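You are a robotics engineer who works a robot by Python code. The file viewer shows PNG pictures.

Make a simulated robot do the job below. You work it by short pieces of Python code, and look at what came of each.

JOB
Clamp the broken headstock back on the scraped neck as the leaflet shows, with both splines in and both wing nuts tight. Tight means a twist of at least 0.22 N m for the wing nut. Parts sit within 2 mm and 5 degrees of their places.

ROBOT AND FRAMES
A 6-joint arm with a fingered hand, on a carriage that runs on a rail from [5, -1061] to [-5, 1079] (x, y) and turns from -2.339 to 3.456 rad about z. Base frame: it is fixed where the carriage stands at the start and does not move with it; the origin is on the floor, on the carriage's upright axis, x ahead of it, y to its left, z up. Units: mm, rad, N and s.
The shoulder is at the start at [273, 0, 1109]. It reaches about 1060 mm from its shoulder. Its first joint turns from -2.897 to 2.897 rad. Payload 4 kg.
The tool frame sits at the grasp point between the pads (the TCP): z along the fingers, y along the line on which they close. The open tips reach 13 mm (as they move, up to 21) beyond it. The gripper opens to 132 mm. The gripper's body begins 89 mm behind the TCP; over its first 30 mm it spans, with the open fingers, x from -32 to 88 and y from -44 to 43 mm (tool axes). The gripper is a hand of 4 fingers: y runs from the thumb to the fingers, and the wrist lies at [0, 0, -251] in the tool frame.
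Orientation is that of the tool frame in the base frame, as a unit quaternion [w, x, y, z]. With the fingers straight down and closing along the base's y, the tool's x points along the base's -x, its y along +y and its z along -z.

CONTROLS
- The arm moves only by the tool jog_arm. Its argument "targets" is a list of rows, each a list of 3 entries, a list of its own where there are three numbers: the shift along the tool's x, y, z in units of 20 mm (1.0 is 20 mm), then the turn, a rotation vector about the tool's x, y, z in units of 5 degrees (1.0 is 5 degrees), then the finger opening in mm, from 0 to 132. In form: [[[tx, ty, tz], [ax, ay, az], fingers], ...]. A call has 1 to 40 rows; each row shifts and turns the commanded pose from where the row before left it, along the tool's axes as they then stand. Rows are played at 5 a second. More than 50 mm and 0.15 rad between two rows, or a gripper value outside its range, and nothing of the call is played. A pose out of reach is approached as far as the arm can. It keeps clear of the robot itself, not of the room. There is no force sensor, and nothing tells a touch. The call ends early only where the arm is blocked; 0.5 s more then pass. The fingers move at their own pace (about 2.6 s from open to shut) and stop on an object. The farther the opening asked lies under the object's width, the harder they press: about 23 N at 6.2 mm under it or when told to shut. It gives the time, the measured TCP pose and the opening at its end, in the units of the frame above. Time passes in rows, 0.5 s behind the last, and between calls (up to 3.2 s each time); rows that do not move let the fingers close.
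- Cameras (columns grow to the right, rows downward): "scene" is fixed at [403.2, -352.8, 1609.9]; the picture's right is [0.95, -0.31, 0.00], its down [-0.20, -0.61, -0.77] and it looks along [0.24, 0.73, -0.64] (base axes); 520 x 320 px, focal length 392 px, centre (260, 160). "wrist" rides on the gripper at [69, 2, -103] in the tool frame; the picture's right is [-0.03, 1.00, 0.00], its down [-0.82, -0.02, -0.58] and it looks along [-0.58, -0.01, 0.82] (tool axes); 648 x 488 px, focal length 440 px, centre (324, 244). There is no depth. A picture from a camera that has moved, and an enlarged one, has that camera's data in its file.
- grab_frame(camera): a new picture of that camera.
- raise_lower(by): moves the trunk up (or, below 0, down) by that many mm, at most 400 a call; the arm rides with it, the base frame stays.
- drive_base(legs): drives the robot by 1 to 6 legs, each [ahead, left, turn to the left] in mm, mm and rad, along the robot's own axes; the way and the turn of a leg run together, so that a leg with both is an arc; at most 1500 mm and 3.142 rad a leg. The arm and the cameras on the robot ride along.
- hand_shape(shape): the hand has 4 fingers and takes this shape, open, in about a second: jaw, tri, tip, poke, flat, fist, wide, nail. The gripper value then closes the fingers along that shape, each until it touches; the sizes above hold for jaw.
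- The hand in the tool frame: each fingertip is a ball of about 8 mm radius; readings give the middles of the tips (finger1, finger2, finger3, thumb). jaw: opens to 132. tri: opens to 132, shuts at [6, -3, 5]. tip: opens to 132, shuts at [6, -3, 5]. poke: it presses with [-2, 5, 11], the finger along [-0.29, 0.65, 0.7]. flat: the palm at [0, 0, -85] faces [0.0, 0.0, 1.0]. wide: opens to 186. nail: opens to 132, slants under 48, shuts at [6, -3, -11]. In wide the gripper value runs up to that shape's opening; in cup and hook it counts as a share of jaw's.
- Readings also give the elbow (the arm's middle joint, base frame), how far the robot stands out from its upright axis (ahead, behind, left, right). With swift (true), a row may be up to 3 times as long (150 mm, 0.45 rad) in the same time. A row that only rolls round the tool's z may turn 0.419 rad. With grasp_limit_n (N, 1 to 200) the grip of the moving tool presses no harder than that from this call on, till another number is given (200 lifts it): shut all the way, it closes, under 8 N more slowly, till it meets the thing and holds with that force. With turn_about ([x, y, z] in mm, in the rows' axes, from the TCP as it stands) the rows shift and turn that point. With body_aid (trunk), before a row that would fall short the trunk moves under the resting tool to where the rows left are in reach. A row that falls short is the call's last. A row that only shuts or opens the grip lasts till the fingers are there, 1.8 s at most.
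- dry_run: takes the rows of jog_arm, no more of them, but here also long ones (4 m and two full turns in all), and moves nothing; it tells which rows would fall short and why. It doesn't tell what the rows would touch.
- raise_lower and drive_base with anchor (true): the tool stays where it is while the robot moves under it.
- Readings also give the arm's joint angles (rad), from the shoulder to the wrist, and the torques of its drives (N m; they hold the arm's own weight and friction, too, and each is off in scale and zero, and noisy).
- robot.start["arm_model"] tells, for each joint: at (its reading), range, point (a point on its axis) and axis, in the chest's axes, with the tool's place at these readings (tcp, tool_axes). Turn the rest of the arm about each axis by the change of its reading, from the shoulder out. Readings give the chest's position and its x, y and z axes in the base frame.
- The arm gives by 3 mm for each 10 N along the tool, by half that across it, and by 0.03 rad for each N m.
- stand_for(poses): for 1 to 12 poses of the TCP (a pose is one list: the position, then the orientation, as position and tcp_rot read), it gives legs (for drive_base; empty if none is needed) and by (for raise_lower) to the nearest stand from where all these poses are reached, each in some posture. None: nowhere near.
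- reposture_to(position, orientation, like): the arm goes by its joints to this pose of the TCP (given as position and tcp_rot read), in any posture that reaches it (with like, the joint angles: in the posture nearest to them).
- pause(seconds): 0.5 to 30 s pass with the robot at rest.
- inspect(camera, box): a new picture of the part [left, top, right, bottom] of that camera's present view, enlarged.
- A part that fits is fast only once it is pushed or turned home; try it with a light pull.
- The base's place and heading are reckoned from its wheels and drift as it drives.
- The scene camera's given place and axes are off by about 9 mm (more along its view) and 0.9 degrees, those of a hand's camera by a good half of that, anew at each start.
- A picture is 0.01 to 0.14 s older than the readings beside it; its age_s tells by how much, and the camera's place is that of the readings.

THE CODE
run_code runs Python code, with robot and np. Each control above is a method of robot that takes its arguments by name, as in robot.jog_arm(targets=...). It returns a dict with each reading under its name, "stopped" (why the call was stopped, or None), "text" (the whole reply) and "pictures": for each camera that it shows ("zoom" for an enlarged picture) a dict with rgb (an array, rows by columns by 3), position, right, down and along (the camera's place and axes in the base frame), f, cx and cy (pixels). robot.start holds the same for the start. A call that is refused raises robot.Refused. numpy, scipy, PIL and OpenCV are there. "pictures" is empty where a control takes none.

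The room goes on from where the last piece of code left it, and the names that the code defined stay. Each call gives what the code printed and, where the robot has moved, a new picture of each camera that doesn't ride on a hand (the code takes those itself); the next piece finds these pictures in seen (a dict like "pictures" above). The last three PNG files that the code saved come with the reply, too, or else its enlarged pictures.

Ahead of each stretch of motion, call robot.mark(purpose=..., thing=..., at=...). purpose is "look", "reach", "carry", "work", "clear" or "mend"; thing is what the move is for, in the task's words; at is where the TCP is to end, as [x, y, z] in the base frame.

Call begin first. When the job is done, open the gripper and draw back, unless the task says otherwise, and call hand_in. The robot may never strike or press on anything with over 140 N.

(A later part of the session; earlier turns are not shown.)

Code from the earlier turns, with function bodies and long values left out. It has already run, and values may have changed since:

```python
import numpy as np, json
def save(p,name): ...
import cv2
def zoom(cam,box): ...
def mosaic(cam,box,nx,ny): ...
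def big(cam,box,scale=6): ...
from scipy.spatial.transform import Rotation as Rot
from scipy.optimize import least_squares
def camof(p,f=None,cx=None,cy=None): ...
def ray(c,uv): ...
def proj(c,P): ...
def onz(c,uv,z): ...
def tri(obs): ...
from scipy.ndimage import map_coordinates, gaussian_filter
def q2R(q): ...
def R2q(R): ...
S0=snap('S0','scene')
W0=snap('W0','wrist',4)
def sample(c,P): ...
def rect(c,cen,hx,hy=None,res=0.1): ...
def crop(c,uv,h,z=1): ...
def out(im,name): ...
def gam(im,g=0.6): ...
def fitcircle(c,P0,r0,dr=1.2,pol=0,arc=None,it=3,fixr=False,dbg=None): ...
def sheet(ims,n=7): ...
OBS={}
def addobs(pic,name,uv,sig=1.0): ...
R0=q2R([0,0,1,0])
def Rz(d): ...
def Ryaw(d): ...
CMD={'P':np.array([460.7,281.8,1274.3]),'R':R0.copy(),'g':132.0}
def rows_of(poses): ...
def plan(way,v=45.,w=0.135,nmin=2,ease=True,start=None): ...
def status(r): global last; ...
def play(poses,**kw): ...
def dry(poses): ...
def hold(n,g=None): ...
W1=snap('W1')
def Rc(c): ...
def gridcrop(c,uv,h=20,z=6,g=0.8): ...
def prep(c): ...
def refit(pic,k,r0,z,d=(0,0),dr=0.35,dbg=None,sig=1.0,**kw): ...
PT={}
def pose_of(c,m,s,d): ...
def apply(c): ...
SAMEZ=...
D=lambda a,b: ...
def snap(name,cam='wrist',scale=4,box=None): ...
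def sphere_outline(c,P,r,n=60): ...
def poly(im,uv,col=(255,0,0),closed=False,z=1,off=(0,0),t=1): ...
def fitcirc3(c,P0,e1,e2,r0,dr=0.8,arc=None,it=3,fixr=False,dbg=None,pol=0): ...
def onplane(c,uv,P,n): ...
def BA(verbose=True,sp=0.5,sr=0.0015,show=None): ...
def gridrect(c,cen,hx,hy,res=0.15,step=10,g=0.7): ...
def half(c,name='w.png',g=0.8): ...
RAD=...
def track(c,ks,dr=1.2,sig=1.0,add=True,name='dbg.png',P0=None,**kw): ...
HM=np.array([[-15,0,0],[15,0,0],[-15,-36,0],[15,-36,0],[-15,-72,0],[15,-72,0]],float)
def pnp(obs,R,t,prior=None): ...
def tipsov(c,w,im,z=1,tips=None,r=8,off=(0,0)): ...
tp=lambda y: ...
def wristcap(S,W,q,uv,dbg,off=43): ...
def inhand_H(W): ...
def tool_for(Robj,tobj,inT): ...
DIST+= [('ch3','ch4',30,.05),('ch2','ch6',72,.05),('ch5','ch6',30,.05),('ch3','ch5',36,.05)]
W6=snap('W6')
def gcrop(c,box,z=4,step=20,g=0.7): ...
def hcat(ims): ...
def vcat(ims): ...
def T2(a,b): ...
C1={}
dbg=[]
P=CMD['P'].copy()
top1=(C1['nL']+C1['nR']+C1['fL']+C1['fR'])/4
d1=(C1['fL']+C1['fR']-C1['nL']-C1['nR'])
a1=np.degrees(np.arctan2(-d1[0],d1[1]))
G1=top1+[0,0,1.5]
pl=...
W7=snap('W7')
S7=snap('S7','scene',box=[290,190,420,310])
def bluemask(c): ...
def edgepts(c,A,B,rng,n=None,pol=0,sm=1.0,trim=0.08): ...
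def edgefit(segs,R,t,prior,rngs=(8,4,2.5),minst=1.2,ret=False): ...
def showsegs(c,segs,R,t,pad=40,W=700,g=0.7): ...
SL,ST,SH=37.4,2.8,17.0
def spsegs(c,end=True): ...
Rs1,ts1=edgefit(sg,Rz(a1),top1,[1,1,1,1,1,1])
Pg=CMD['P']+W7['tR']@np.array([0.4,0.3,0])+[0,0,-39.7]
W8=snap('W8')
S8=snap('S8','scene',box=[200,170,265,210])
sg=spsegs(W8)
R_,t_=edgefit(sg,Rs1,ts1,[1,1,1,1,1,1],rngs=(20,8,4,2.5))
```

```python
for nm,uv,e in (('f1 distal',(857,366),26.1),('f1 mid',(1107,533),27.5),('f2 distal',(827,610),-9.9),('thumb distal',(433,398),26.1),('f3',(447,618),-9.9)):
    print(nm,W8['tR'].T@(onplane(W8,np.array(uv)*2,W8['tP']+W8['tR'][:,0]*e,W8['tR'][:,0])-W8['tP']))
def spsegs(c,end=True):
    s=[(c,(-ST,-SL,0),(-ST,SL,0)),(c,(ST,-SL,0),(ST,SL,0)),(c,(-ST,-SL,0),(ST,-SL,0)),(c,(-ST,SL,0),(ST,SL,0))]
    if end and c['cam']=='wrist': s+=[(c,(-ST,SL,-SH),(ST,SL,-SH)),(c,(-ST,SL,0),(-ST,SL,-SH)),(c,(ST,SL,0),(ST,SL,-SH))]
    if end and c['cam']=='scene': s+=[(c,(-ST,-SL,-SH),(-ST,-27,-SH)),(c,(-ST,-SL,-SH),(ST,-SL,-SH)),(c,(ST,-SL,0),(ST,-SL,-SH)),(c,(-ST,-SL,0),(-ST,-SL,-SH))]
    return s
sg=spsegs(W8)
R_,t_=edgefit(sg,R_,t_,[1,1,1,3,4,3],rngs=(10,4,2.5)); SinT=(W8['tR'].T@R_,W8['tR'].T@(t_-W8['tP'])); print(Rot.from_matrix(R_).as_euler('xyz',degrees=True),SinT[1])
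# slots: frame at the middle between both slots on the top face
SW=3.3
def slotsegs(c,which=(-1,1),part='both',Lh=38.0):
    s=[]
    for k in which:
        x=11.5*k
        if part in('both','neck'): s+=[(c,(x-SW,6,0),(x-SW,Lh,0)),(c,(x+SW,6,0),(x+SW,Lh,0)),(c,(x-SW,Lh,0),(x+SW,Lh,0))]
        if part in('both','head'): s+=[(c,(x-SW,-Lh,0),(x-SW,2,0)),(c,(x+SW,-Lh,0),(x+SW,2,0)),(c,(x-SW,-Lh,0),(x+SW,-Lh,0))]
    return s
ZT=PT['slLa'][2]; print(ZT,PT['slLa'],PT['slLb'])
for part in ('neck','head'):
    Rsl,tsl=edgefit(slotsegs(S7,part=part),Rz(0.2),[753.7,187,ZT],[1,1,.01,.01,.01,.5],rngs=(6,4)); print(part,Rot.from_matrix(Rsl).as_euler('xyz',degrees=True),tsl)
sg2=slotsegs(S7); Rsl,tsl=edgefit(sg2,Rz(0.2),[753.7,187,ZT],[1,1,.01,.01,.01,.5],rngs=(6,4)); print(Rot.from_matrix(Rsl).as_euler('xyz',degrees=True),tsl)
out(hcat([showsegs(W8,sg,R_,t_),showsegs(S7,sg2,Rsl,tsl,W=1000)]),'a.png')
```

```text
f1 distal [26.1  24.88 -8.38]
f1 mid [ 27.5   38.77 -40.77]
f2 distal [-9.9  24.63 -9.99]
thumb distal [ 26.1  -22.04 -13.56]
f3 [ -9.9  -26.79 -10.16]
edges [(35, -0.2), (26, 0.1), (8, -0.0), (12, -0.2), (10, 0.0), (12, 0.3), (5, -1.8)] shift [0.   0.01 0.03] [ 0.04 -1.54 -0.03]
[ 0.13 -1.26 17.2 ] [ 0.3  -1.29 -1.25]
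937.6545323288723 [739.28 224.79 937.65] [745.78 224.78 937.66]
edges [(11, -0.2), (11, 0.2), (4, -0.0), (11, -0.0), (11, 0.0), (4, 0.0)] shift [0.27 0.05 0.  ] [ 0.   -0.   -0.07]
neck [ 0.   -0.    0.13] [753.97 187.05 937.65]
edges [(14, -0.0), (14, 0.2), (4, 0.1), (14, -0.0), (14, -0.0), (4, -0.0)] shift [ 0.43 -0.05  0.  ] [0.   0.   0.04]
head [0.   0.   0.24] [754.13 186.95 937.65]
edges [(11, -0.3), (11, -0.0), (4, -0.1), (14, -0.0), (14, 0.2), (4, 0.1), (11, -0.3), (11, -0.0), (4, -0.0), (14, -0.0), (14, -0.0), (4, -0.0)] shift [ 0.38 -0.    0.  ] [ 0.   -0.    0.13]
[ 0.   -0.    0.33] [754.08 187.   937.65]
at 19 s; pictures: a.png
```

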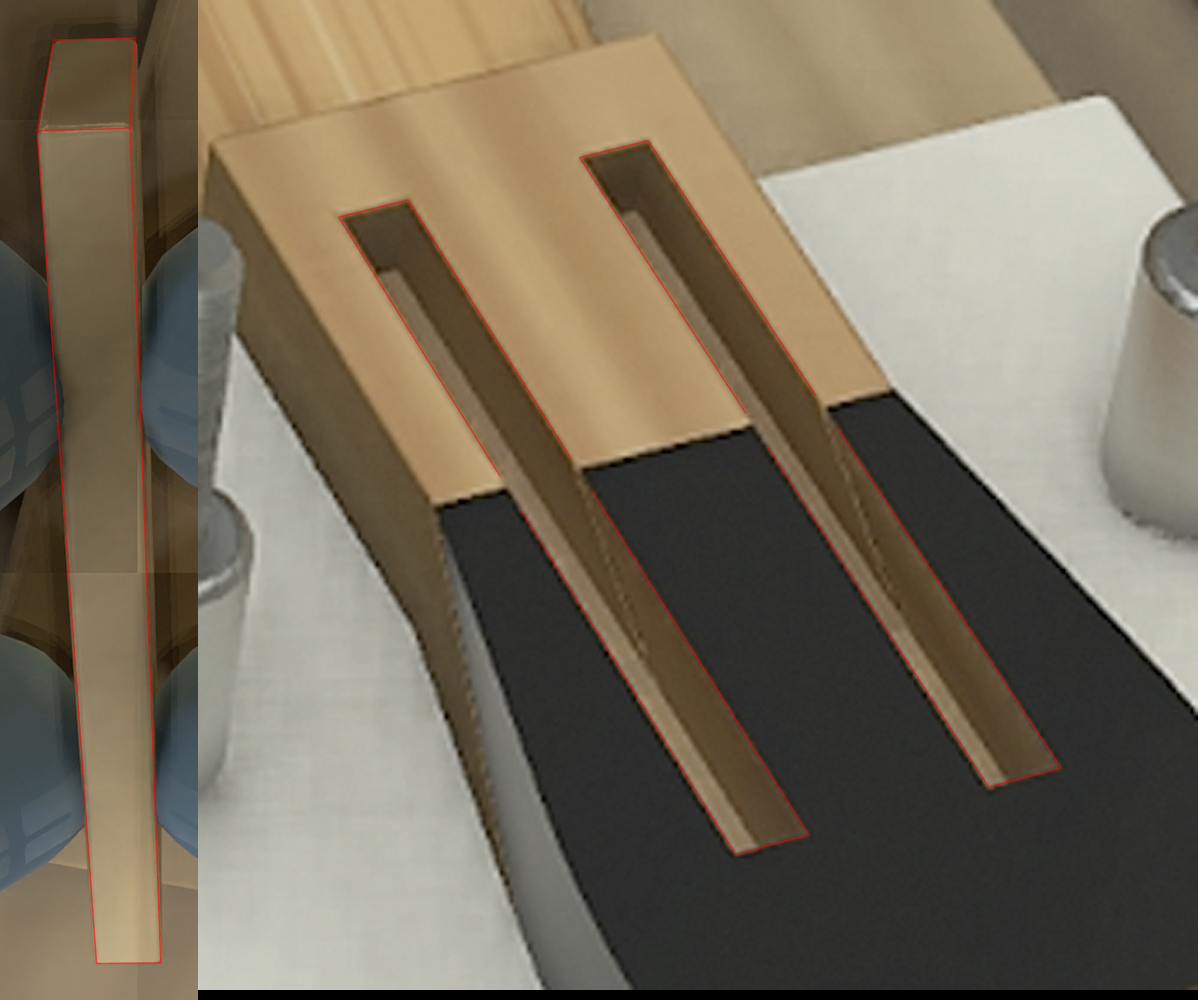

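```python
Rsl=Rz(0.25)
def spline_goal(k,h,inT):  # h: height of the spline's bottom over the top face
    return tool_for(Rsl,tsl+Rsl@np.array([11.5*k,0,SH+h]),inT)
Pf,Rf=spline_goal(1,4.5,SinT); print(Pf,Rot.from_matrix(Rf@R0.T).as_euler('xyz',degrees=True))
Pf=Pf-[0.3,-0.2,0.2]
robot.mark(purpose='carry',thing='spline',at=(Pf-[0,0,8]).tolist())
P=CMD['P'].copy()
pl=plan([(P+[0,0,30],None,None),(P+[25,-20,85],None,None),([680,235,1018],Ryaw(-84),None),(Pf+[-6,3,52],Rf,None),(Pf+[0,0,30],Rf,None),(Pf,Rf,None)],v=[18,35,40,35,20,14])
r=play(pl)
W9=snap('W9'); half(W9); print(W9['TP']-CMD['P'])
S9=snap('S9','scene',box=[295,185,360,225]);
sg=spsegs(W9)
R_,t_=edgefit(sg,W9['tR']@SinT[0],W9['tP']+W9['tR']@SinT[1],[1,1,1,3,3,3],rngs=(10,4,2.5)); SinT=(W9['tR'].T@R_,W9['tR'].T@(t_-W9['tP'])); print(Rot.from_matrix(R_).as_euler('xyz',degrees=True),t_,SinT[1])
out(hcat([showsegs(W9,sg,R_,t_),gam(cv2.resize(S9['rgb'],None,fx=2,fy=2,interpolation=cv2.INTER_CUBIC))]),'a.png')
```

```text
[766.84 186.74 957.88] [ -1.09  -0.22 -90.28]
t=22.5 stop=None P=[765.6 187.1 957.4] dP=[-0.94  0.16 -0.28] dR=[-0.03 -0.04  0.12] w=3.7 q=[-0.36, 0.524, 0.0, 1.868, 0.003, 0.768, 0.36]
[0.32 0.67 0.37]
edges [(29, -0.6), (31, 0.7), (8, -0.2), (12, -0.5), (11, 0.2), (12, -0.1), (1, 1.8)] shift [0.21 0.15 0.38] [ 0.49  0.97 -0.55]
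[ 0.53  0.85 -0.1 ] [765.8  188.06 959.7 ] [ 0.45 -1.08 -1.63]
at 22 s; pictures: scene, w.png, a.png
```

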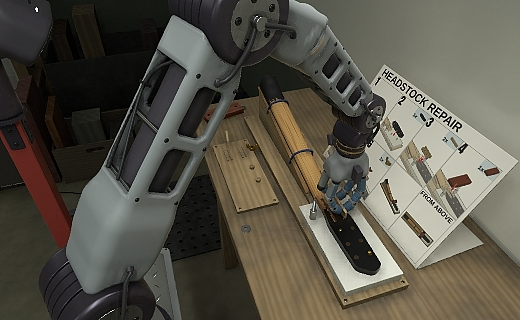

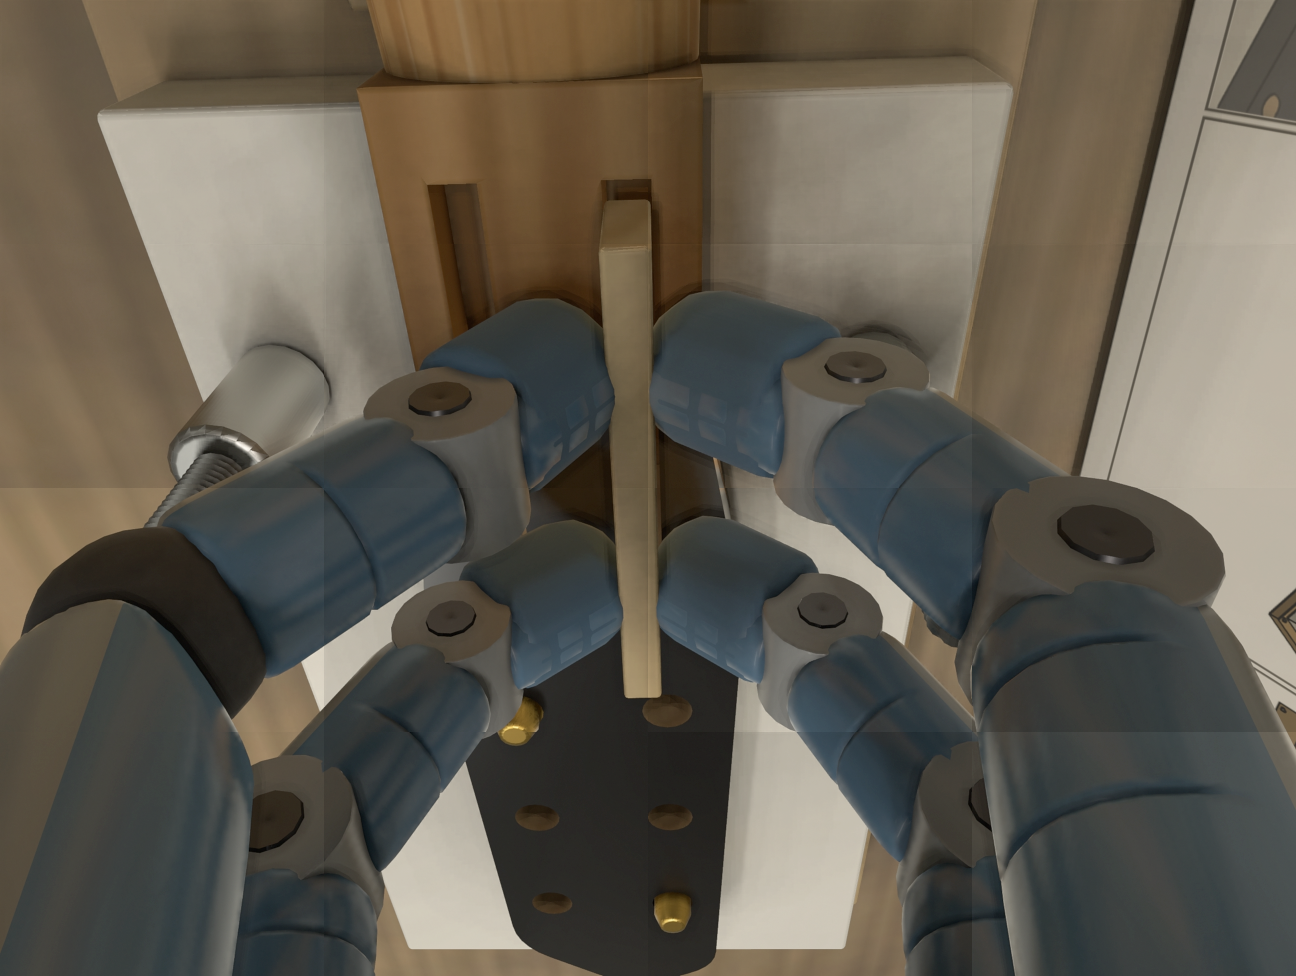

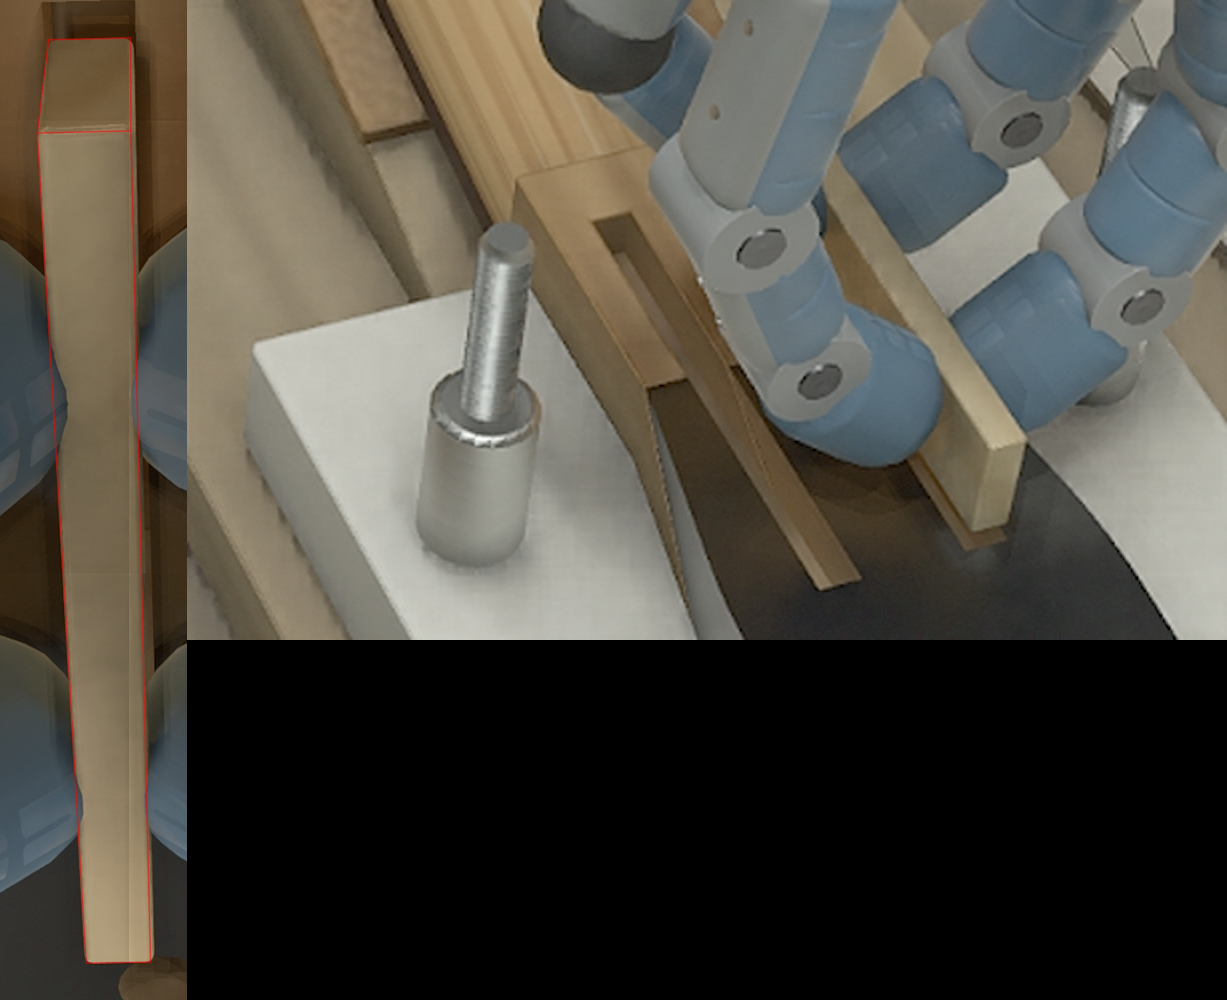

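```python
def slotend(c,k,e,add=True,L=12,rngs=(14,6,3),sig=0.8):
    """e=+1 neck end, -1 headstock end"""
    P=tsl+Rsl@np.array([11.5*k,38*e,0]); sg=[(c,(-SW,0,0),(SW,0,0)),(c,(-SW,0,0),(-SW,-e*L,0)),(c,(SW,0,0),(SW,-e*L,0))]
    R,t=edgefit(sg,Rsl,P,[1.5,1.5,.001,.001,.001,.01],rngs=rngs)
    nm='sl%s%s'%('L' if k<0 else 'R','n' if e>0 else 'h')
    if add: addobs(c['name'],nm,proj(c,t),sig)
    return showsegs(c,sg,R,t,pad=15,W=260)
ims=[]
for k in (-1,1):
    for e in (1,-1): ims.append(slotend(S7,k,e,rngs=(6,4)))
    ims.append(slotend(W0,k,1,rngs=(4,3)))
ims.append(slotend(W1,-1,1,rngs=(5,3)))
for k in (-1,1): ims.append(slotend(W6,k,-1,add=False))
ims.append(slotend(W9,-1,1,L=15)); ims.append(slotend(W9,1,1,L=2.5))
for key in [k for k in OBS if k[1] in('slLa','slLb')]: del OBS[key]
PD={'d%d'%(i+1):tsl+Rsl@(HM[i]+[0,-67,0]) for i in (1,2,3,4)}
for k in PD: RAD[k]=5
track(S7,list(PD),P0=PD,name=None); track(W9,['d3','d4','d5'],P0=PD,name=None,dr=1.8,sig=1.5)
SAMEZ[:]=[g for g in SAMEZ if 'slLa' not in g]+[['slLn','slRn'],['d3','d4','d5']]
DIST+=[('d3','d4',30,.05),('d3','d5',36,.05),('slLn','slRn',23,.05)]
track(W9,['pin1','pin2'],dr=.6,sig=4,fixr=True)
BA(show=['slLn','slRn','d3','d4','d5','pin1','pin2','studL','studR'])
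out(vcat([hcat(ims[:6]),hcat(ims[6:])]),'a.png')
```

```text
edges [(4, 0.1), (4, 0.0), (4, -0.1)] shift [-0.02  0.07  0.  ] [ 0. -0. -0.]
edges [(4, -0.1), (4, -0.3), (4, 0.2)] shift [ 0.06 -0.06  0.  ] [ 0. -0. -0.]
edges [(4, 0.1), (4, -0.3), (4, 0.2)] shift [ 0.2  -0.14  0.  ] [ 0.  0. -0.]
edges [(4, -0.0), (4, -0.0), (4, -0.0)] shift [-0.02  0.07  0.  ] [ 0. -0. -0.]
edges [(4, -0.0), (4, 0.0), (4, 0.0)] shift [ 0.01 -0.    0.  ] [ 0. -0. -0.]
edges [(4, 0.1), (4, -0.3), (4, 0.3)] shift [ 0.29 -0.16  0.  ] [ 0.  0. -0.]
edges [(6, -0.0), (15, -0.0), (15, -0.0)] shift [ 0.08 -0.2  -0.  ] [ 0.  0. -0.]
edges [(14, 0.0), (27, -0.5), (27, 0.5)] shift [-0.43 -0.68  0.  ] [0. 0. 0.]
edges [(14, 0.0), (27, -0.5), (27, 0.5)] shift [-0.32 -0.7   0.  ] [ 0. -0.  0.]
edges [(6, -0.1), (26, 0.0), (26, 0.0)] shift [ 0.    0.41 -0.  ] [ 0. -0.  0.]
edges [(9, 0.1), (4, -0.1), (3, 0.1)] shift [-0.03 -0.1  -0.  ] [ 0. -0. -0.]
d2 [-0.   -0.03  0.  ] 4.96 0.024
d3 [-0.02 -0.    0.  ] 4.97 0.02
d4 [-0.04 -0.05  0.  ] 4.98 0.022
d5 [-0.05 -0.03  0.  ] 4.97 0.018
d3 [0.18 1.59 0.  ] 4.96 0.017
d4 [0.15 1.61 0.  ] 4.97 0.015
d5 [0.23 1.7  0.  ] 4.95 0.021
pin1 [ 0.42 -0.09  0.  ] 2.45 0.113
pin2 [-0.44 -0.59  0.  ] 2.45 0.089
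cost 28.6 mount [4.06 0.2  6.18] [-0.11 -0.26 -0.27] sd [0.3  0.35 0.68] [0.08 0.07 0.1 ] scene [-4.58 -4.47  4.94] [-0.37  0.12  0.34] h [  8.28  65.96 -16.86]
S0 rms 0.26 worst washA 0.6 
W0 rms 0.33 worst slRn 0.8 (array([ 0.61, -0.05, -0.14]), array([ 0.01, -0.08, -0.09]))
W1 rms 0.44 worst pin2 1.0 (array([-0.37,  0.54,  0.68]), array([-0.03, -0.01,  0.26]))
W2 rms 0.18 worst h6 0.2 (array([ 0.46, -0.25, -0.27]), array([ 0.03, -0.  , -0.14]))
S5 rms 0.28 worst ch2 0.5 
W5 rms 0.08 worst ch6 0.1 (array([ 0.3 , -0.18,  0.02]), array([ 0.01, -0.  , -0.04]))
W6 rms 0.5 worst pin2 0.7 (array([-0.4 ,  0.07, -0.03]), array([-0.01, -0.  , -0.02]))
W7 rms 0.22 worst scr1 0.2 (array([-0.56,  0.18, -0.2 ]), array([ 0.01,  0.02, -0.01]))
S7 rms 0.36 worst slRn 0.6 
W9 rms 2.3 worst pin1 5.4 (array([ 0.  , -0.28, -0.1 ]), array([0.06, 0.01, 0.06]))
pin1 [739.27 119.97 944.32] [0.33 0.38 0.77]
pin2 [769.35  48.11 944.32] [0.37 0.41 0.77]
studL [704.05 186.88 982.72] [0.33 0.36 0.76]
studR [804.04 187.29 982.72] [0.34 0.45 0.76]
slLn [742.29 225.11 937.73] [0.34 0.39 0.76]
slRn [765.25 224.81 937.78] [0.34 0.4  0.76]
d3 [739.84  84.48 936.81] [0.34 0.39 0.77]
d4 [769.85  84.63 936.8 ] [0.34 0.42 0.77]
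d5 [740.07  48.48 936.8 ] [0.37 0.39 0.78]
at 22 s; pictures: dbg.png, a.png
```

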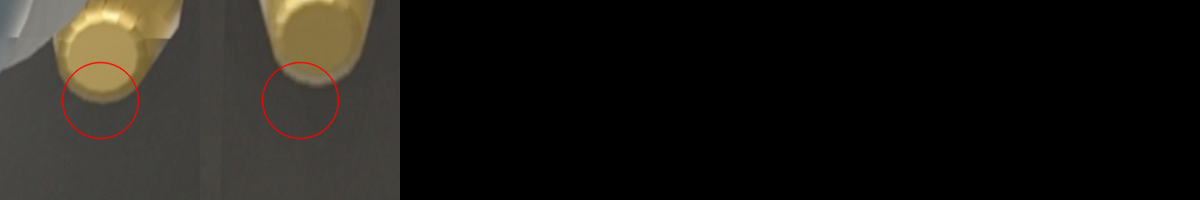

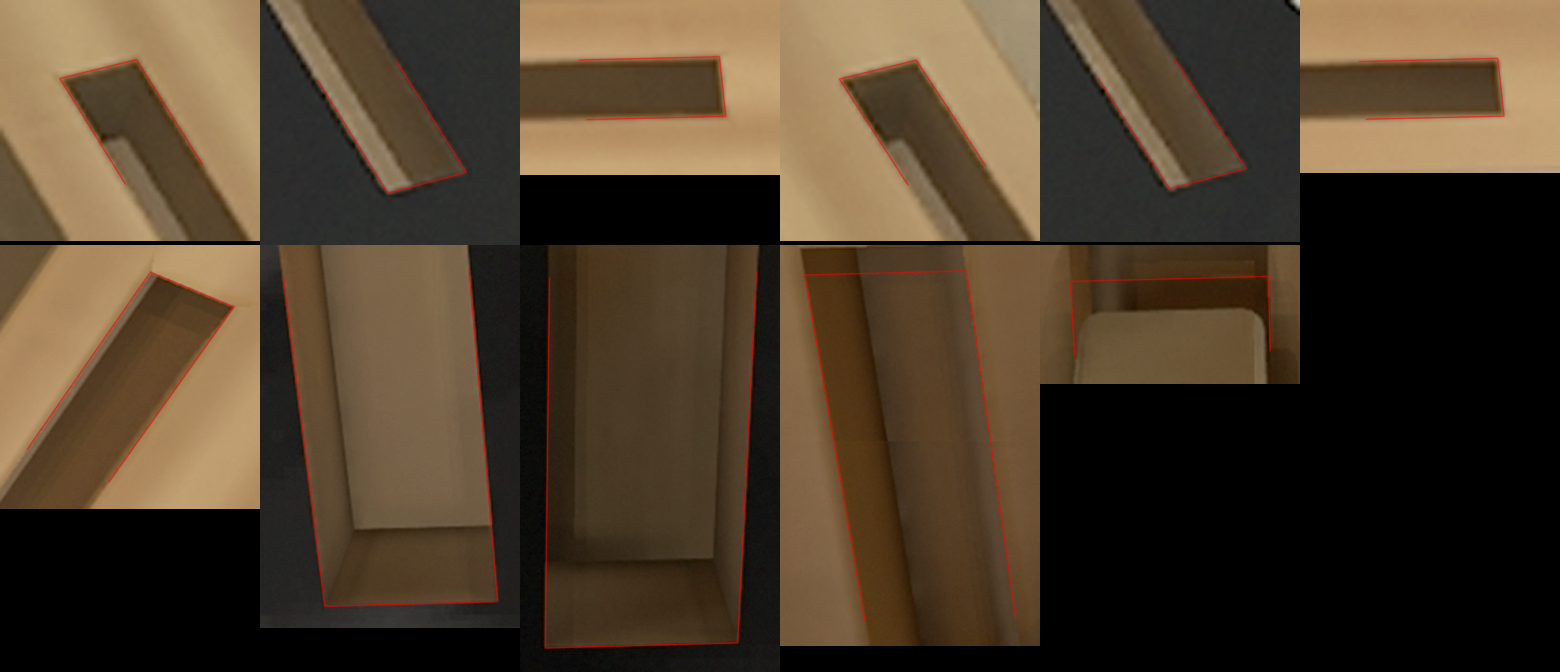

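```python
def slotend(c,k,e,add=True,L=12,rngs=(14,6,3),sig=0.8,d=(0,0)):
    P=tsl+Rsl@np.array([11.5*k+d[0],38*e+d[1],0]); sg=[(c,(-SW,0,0),(SW,0,0)),(c,(-SW,0,0),(-SW,-e*L,0)),(c,(SW,0,0),(SW,-e*L,0))]
    R,t=edgefit(sg,Rsl,P,[1.5,1.5,.001,.001,.001,.01],rngs=rngs,minst=0.6)
    nm='sl%s%s'%('L' if k<0 else 'R','n' if e>0 else 'h')
    if add: addobs(c['name'],nm,proj(c,t),sig)
    return showsegs(c,sg,R,t,pad=25,W=260)
ims=[slotend(W9,-1,1,L=15,d=(-0.2,1.1),rngs=(6,3)),slotend(W9,1,1,L=2.5,d=(-0.2,0.8),rngs=(6,3))]
for k in ('pin1','pin2'): del OBS[('W9',k)]
BA(verbose=False,show=['slLn','slRn','d3','d4','d5'])
track(W9,['pin1','pin2'],dr=.4,sig=3,fixr=True)
BA(verbose=False,show=['slLn','slRn','d3','d4','d5','pin1','pin2','studL','studR'])
out(hcat(ims),'a.png')
```

```text
edges [(12, 0.1), (27, -0.0), (27, -0.0)] shift [ 0.09  0.15 -0.  ] [ 0. -0.  0.]
edges [(10, 0.2), (4, -0.3), (4, 0.1)] shift [ 0.03 -0.08 -0.  ] [-0.  0.  0.]
cost 29.1 mount [4.08 0.22 6.18] [-0.1  -0.28 -0.3 ] sd [0.3  0.35 0.68] [0.08 0.07 0.1 ] scene [-3.98 -4.65  5.09] [-0.37  0.12  0.4 ] h [  8.28  65.95 -16.9 ]
W9 rms 0.25 worst slLn 0.3 (array([-0.1 , -1.03,  0.18]), array([ 0.01,  0.02, -0.01]))
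slLn [742.22 225.39 937.81] [0.34 0.39 0.76]
slRn [765.19 224.99 937.85] [0.34 0.4  0.76]
d3 [739.7   84.23 937.56] [0.35 0.41 0.8 ]
d4 [769.7   84.39 937.55] [0.35 0.43 0.8 ]
d5 [739.94  48.24 937.55] [0.39 0.41 0.8 ]
pin1 [0.05 0.35 0.  ] 2.45 0.06
pin2 [0.21 0.69 0.  ] 2.45 0.017
cost 29.7 mount [4.09 0.23 6.18] [-0.1  -0.29 -0.29] sd [0.3  0.35 0.68] [0.08 0.07 0.1 ] scene [-4.1  -4.66  4.98] [-0.37  0.12  0.4 ] h [  8.26  65.96 -16.9 ]
W9 rms 0.5 worst pin2 0.9 (array([-0.13, -1.03,  0.33]), array([-0.02,  0.01, -0.03]))
pin1 [739.33 120.25 944.18] [0.32 0.38 0.77]
pin2 [769.6   48.43 944.17] [0.36 0.41 0.77]
studL [704.11 187.1  982.7 ] [0.33 0.36 0.76]
studR [804.11 187.6  982.7 ] [0.34 0.45 0.76]
slLn [742.19 225.35 937.86] [0.34 0.39 0.75]
slRn [765.18 224.94 937.91] [0.34 0.4  0.76]
d3 [739.61  84.12 937.72] [0.34 0.38 0.77]
d4 [769.61  84.28 937.72] [0.34 0.41 0.77]
d5 [739.83  48.12 937.72] [0.37 0.38 0.77]
at 22 s; pictures: dbg.png, a.png
```

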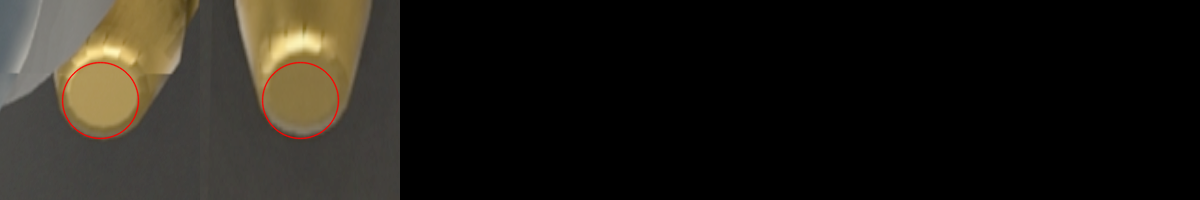

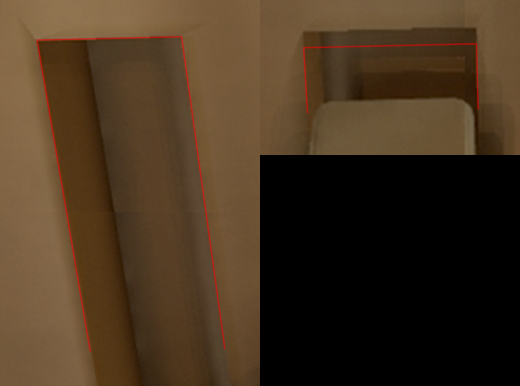

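```python
def refresh_slots():
    global Rsl,tsl
    Rsl,tsl=edgefit(slotsegs(S7),Rsl,np.r_[tsl[:2],PT['slLn'][2]],[1,1,.001,.001,.001,.5],rngs=(6,4)); print('slots',Rot.from_matrix(Rsl).as_euler('xyz',degrees=True),tsl)
ims=[slotend(W9,1,1,L=2.5,d=(-0.15,0.6),rngs=(3,2))]
BA(verbose=False,show=['slLn','slRn','d3','d4','d5'])
refresh_slots()
SL=37.45; ST=2.82
sg=spsegs(W9)+spsegs(S9)[2:3]+spsegs(S9)[4:]+[(S9,(-ST,-SL,0),(-ST,-27,0)),(S9,(ST,-SL,0),(ST,-27,0))]
R_,t_=edgefit(sg,W9['tR']@SinT[0],W9['tP']+W9['tR']@SinT[1],[1,1,1,3,3,3],rngs=(6,4,2.5)); SinT=(W9['tR'].T@R_,W9['tR'].T@(t_-W9['tP']))
def rel(R_,t_,k):
    print('angles',Rot.from_matrix(Rsl.T@R_).as_euler('xyz',degrees=True))
    for y in (SL,0,-SL): print('bottom at',y,Rsl.T@(t_+R_@np.array([0,y,-SH])-tsl)-[11.5*k,y,0])
rel(R_,t_,1)
out(hcat(ims+[showsegs(W9,sg,R_,t_),showsegs(S9,sg,R_,t_)]),'a.png')
```

```text
edges [(12, 0.1), (4, -0.0), (4, -0.1)] shift [-0.1  -0.18  0.  ] [0. 0. 0.]
cost 24.4 mount [4.09 0.27 6.17] [-0.1  -0.29 -0.27] sd [0.3  0.35 0.68] [0.08 0.07 0.1 ] scene [-4.4  -4.87  4.58] [-0.35  0.08  0.41] h [  8.19  66.   -16.84]
W9 rms 0.32 worst pin2 0.7 (array([-0.08, -1.1 ,  0.34]), array([-0.02,  0.  , -0.06]))
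slLn [742.28 225.29 937.78] [0.34 0.38 0.75]
slRn [765.28 225.43 937.79] [0.34 0.4  0.76]
d3 [739.61  84.16 937.8 ] [0.34 0.38 0.77]
d4 [769.61  84.3  937.8 ] [0.34 0.41 0.77]
d5 [739.81  48.16 937.79] [0.37 0.38 0.77]
edges [(11, -0.3), (11, -0.0), (4, -0.1), (14, -0.0), (14, 0.2), (4, 0.1), (11, -0.3), (11, -0.0), (4, -0.0), (14, -0.0), (14, -0.0), (4, -0.0)] shift [-0.09  0.25  0.  ] [ 0.   -0.    0.18]
slots [ 0.   -0.    0.43] [753.99 187.25 937.78]
edges [(28, -0.6), (30, 0.4), (8, 0.2), (12, 0.0), (11, -0.4), (12, 0.1), (1, 1.9), (4, 1.2), (4, -1.1), (2, 1.4), (5, -0.5), (5, -0.3), (4, -0.4), (0,)] shift [ 0.   -0.14 -0.3 ] [-0.12 -0.06  0.11]
angles [ 0.4   0.79 -0.48]
bottom at 37.45 [ 0.31 -0.4   5.21]
bottom at 0 [-0.01 -0.4   4.95]
bottom at -37.45 [-0.33 -0.39  4.69]
at 22 s; pictures: a.png
```

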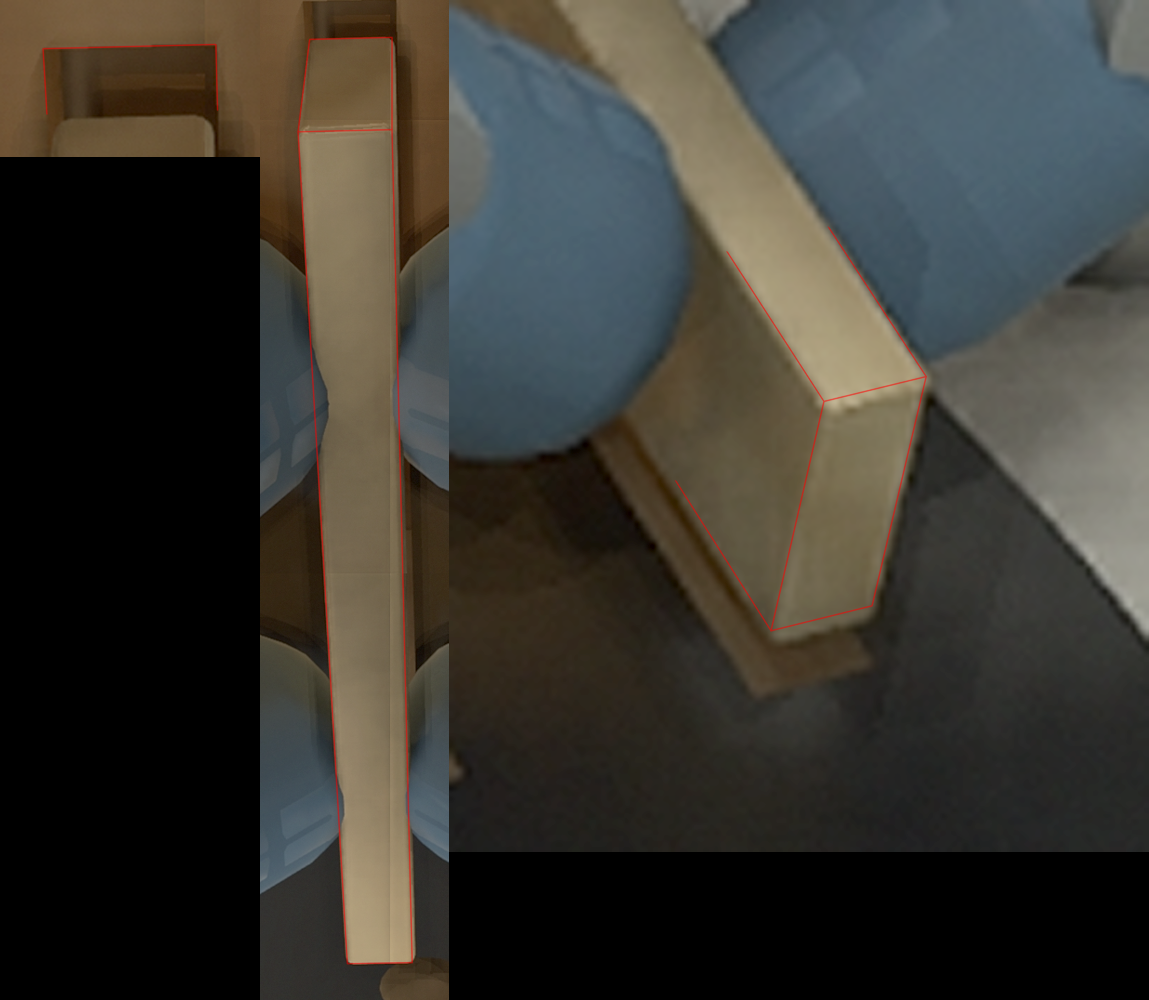

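```python
P=CMD['P'].copy(); Rn=Rz(0.42)@Rot.from_euler('xy',[-0.3,-0.4],degrees=True).as_matrix()@CMD['R']
# keep the spline's bottom middle as the reference
b=SinT[1]+SinT[0]@np.array([0,0,-SH]); P1=P+CMD['R']@b-Rn@b+[0,0.5,0]
pl=[(P1+[0,0,-z],Rn,0) for z in (1.5,3.2,4.8,6.5,8.0)]
r=play(pl); print(r['joint torques'])
W10=snap('W10'); half(W10); print(W10['TP']-CMD['P'])
S10=snap('S10','scene',box=[295,185,360,225])
sg=spsegs(W10)
R_,t_=edgefit(sg,W10['tR']@SinT[0],W10['tP']+W10['tR']@SinT[1],[1,1,1,3,3,3],rngs=(10,4,2.5)); print(W10['tR'].T@(t_-W10['tP']),SinT[1]); rel(R_,t_,1)
out(hcat([gam(crop(W10,(1250,430),130,2)),gam(cv2.resize(S10['rgb'],None,fx=2,fy=2,interpolation=cv2.INTER_CUBIC))]),'a.png')
```

```text
t=23.7 stop=None P=[767.3 186.8 950.5] dP=[ 0.87 -0.73  0.81] dR=[ 0.11 -0.12  0.11] w=3.9 q=[-0.363, 0.532, 0.0, 1.876, -0.005, 0.744, 0.361]
[-0.83, -20.75, -0.42, -6.24, -0.05, 0.1, 0.09]
[ 0.17 -0.82  2.65]
edges [(28, -0.8), (33, 0.5), (8, -0.1), (12, -0.4), (11, 0.2), (12, -0.0), (2, 0.5)] shift [-0.06 -0.37 -0.42] [ 0.36  0.07 -0.09]
[-0.06 -1.13 -0.9 ] [ 0.31 -1.08 -1.33]
angles [0.51 0.41 0.01]
bottom at 37.45 [-0.14 -0.54 -1.19]
bottom at 0 [-0.13 -0.54 -1.53]
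bottom at -37.45 [-0.13 -0.54 -1.86]
at 24 s; pictures: scene, w.png, a.png
```

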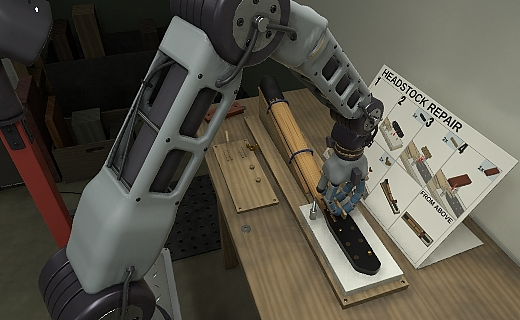

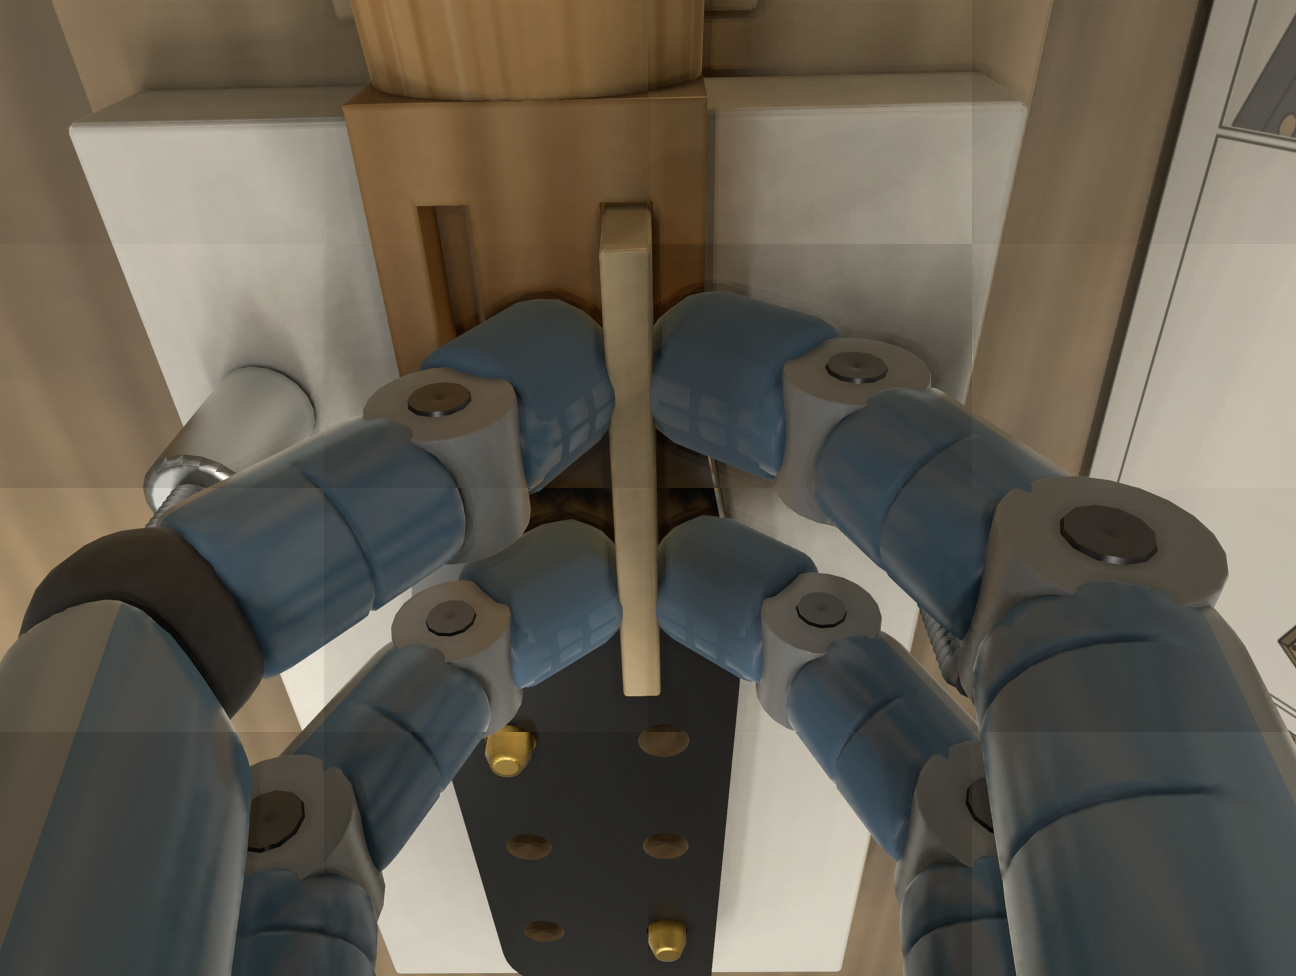

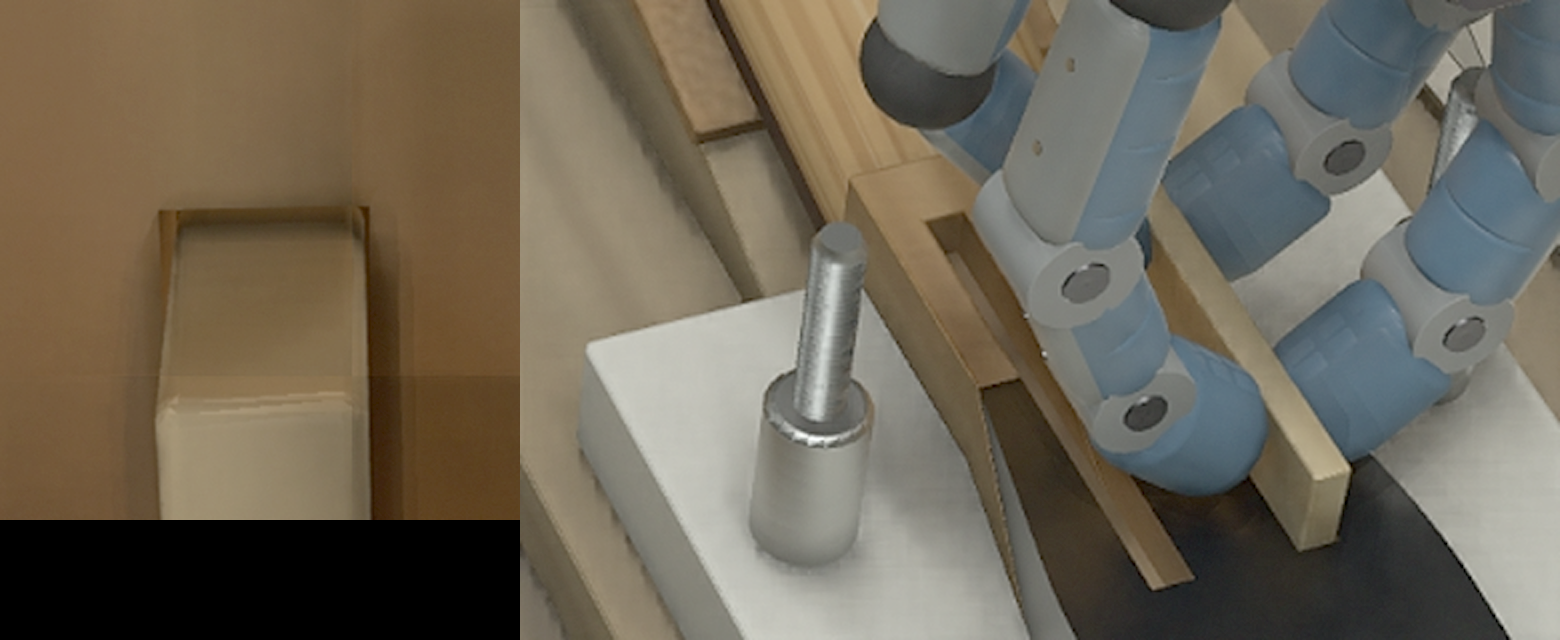

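```python
r=play([(CMD['P']+[0,0,0.5],CMD['R'],11)]+[(CMD['P']+[0,0,0.5],CMD['R'],11)]); print(r['joint torques'])
W11=snap('W11'); half(W11); print(W11['TP']-CMD['P'])
S11=snap('S11','scene',box=[295,185,360,225])
out(hcat([gam(crop(W11,(1250,430),130,2)),gam(cv2.resize(S11['rgb'],None,fx=2,fy=2,interpolation=cv2.INTER_CUBIC))]),'a.png')
```

```text
t=25.0 stop=None P=[767.1 186.8 950.1] dP=[ 0.67 -0.73 -0.09] dR=[ 0.11 -0.12  0.11] w=10.3 q=[-0.365, 0.532, 0.0, 1.876, -0.005, 0.742, 0.361]
[-0.62, -21.91, -0.61, -6.59, -0.05, -0.08, 0.07]
[ 0.01 -0.86  1.78]
at 25 s; pictures: scene, w.png, a.png
```

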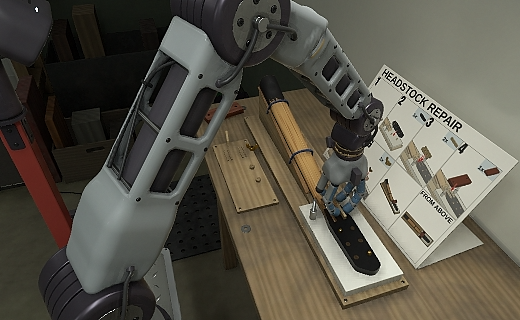

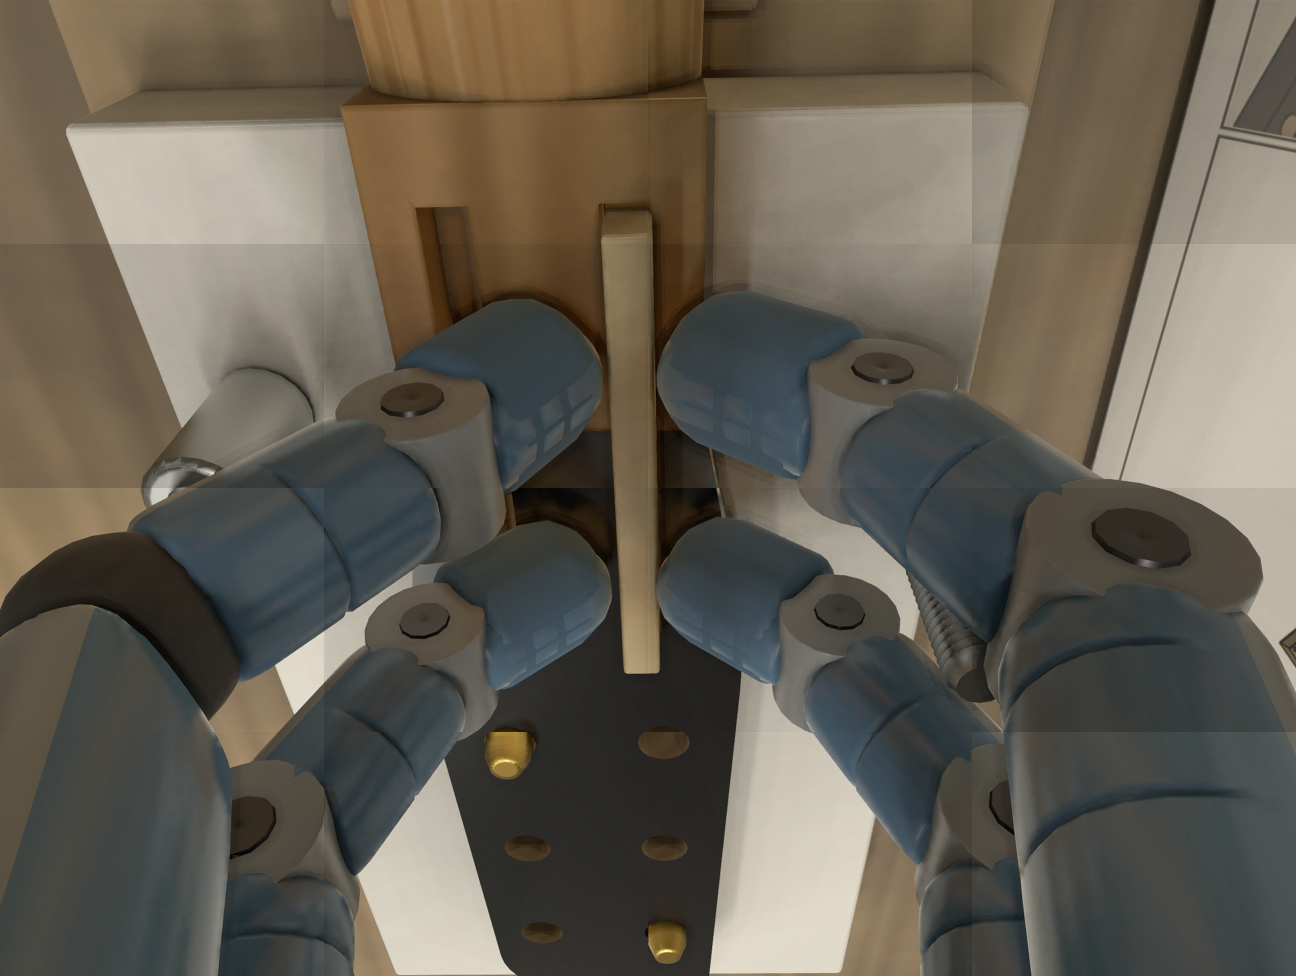

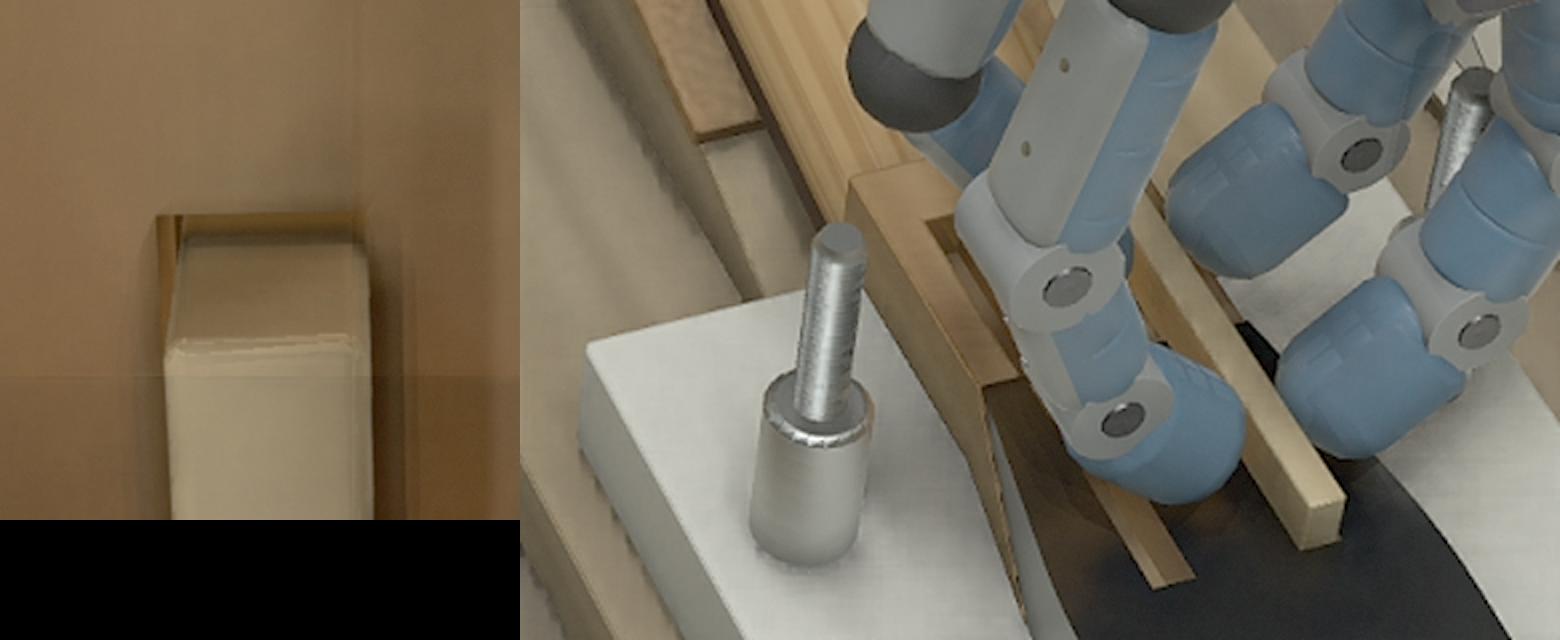

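```python
def locate(W,ends=((-1,1,15),),holes=('d3','d4','d5'),d=(0,0),rngs=(14,6,3)):
    ims=[slotend(W,k,e,L=L,d=d,rngs=rngs) for k,e,L in ends]
    track(W,list(holes),dr=1.8,sig=1.5,name=None)
    BA(verbose=False); return ims
ims=locate(W11)
sg=spsegs(W11)[:4]+[(S11,(-ST,-SL,0),(ST,-SL,0)),(S11,(-ST,-SL,0),(-ST,-25,0)),(S11,(ST,-SL,0),(ST,-25,0))]
R_,t_=edgefit(sg,Rsl,tsl+Rsl@np.array([11.5,-0.4,9]),[1,1,2,1,1,1],rngs=(14,6,3)); rel(R_,t_,1)
# slot floor: lower edge of the right wall in the left slot, seen by the scene camera
for c,cn in ((S7,'S7'),(W6,'W6')):
    if cn=='S7': sg2=[(c,(-11.5+SW,-25,0),(-11.5+SW,0,0)),(c,(-11.5+SW,10,0),(-11.5+SW,35,0))]; Rf_,tf_=edgefit(sg2,Rsl,tsl+[0,0,-9],[.001,.001,2,.001,.001,.001],rngs=(6,4)); print('floor',tf_-tsl); ims.append(showsegs(c,sg2,Rf_,tf_,W=500))
out(hcat(ims+[showsegs(W11,sg,R_,t_),showsegs(S11,sg,R_,t_,W=400)]),'a.png')
```

```text
edges [(13, -0.0), (27, 0.5), (27, -0.5)] shift [-0.68 -0.81  0.  ] [-0.  0.  0.]
d3 [-0.81 -2.47  0.  ] 5.03 0.016
d4 [-0.46 -2.54  0.  ] 5.04 0.014
d5 [-1.75  0.46  0.  ] 4.4 0.236
cost 68.0 mount [4.17 0.33 6.16] [-0.1  -0.33 -0.25] sd [0.3  0.34 0.68] [0.08 0.06 0.09] scene [-4.98 -4.62  4.65] [-0.35  0.06  0.38] h [  8.18  66.01 -16.89]
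W11 rms 6.9 worst d5 13.6 (array([ 0.43,  0.48, -0.82]), array([-0.04,  0.02,  0.06]))
edges [(40, -0.9), (40, 0.9), (8, 0.2), (12, -0.1), (4, 0.7), (4, -0.3), (3, 0.1)] shift [0.31 0.02 0.28] [ 0.27  0.42 -0.54]
angles [ 0.27  0.42 -0.54]
bottom at 37.45 [ 0.54 -0.3  -7.54]
bottom at 0 [ 0.19 -0.3  -7.72]
bottom at -37.45 [-0.16 -0.3  -7.89]
edges [(9, -0.0), (8, -0.0)] shift [0.   0.   0.29] [ 0.  0. -0.]
floor [ 0.   -0.   -8.71]
at 25 s; pictures: a.png
```

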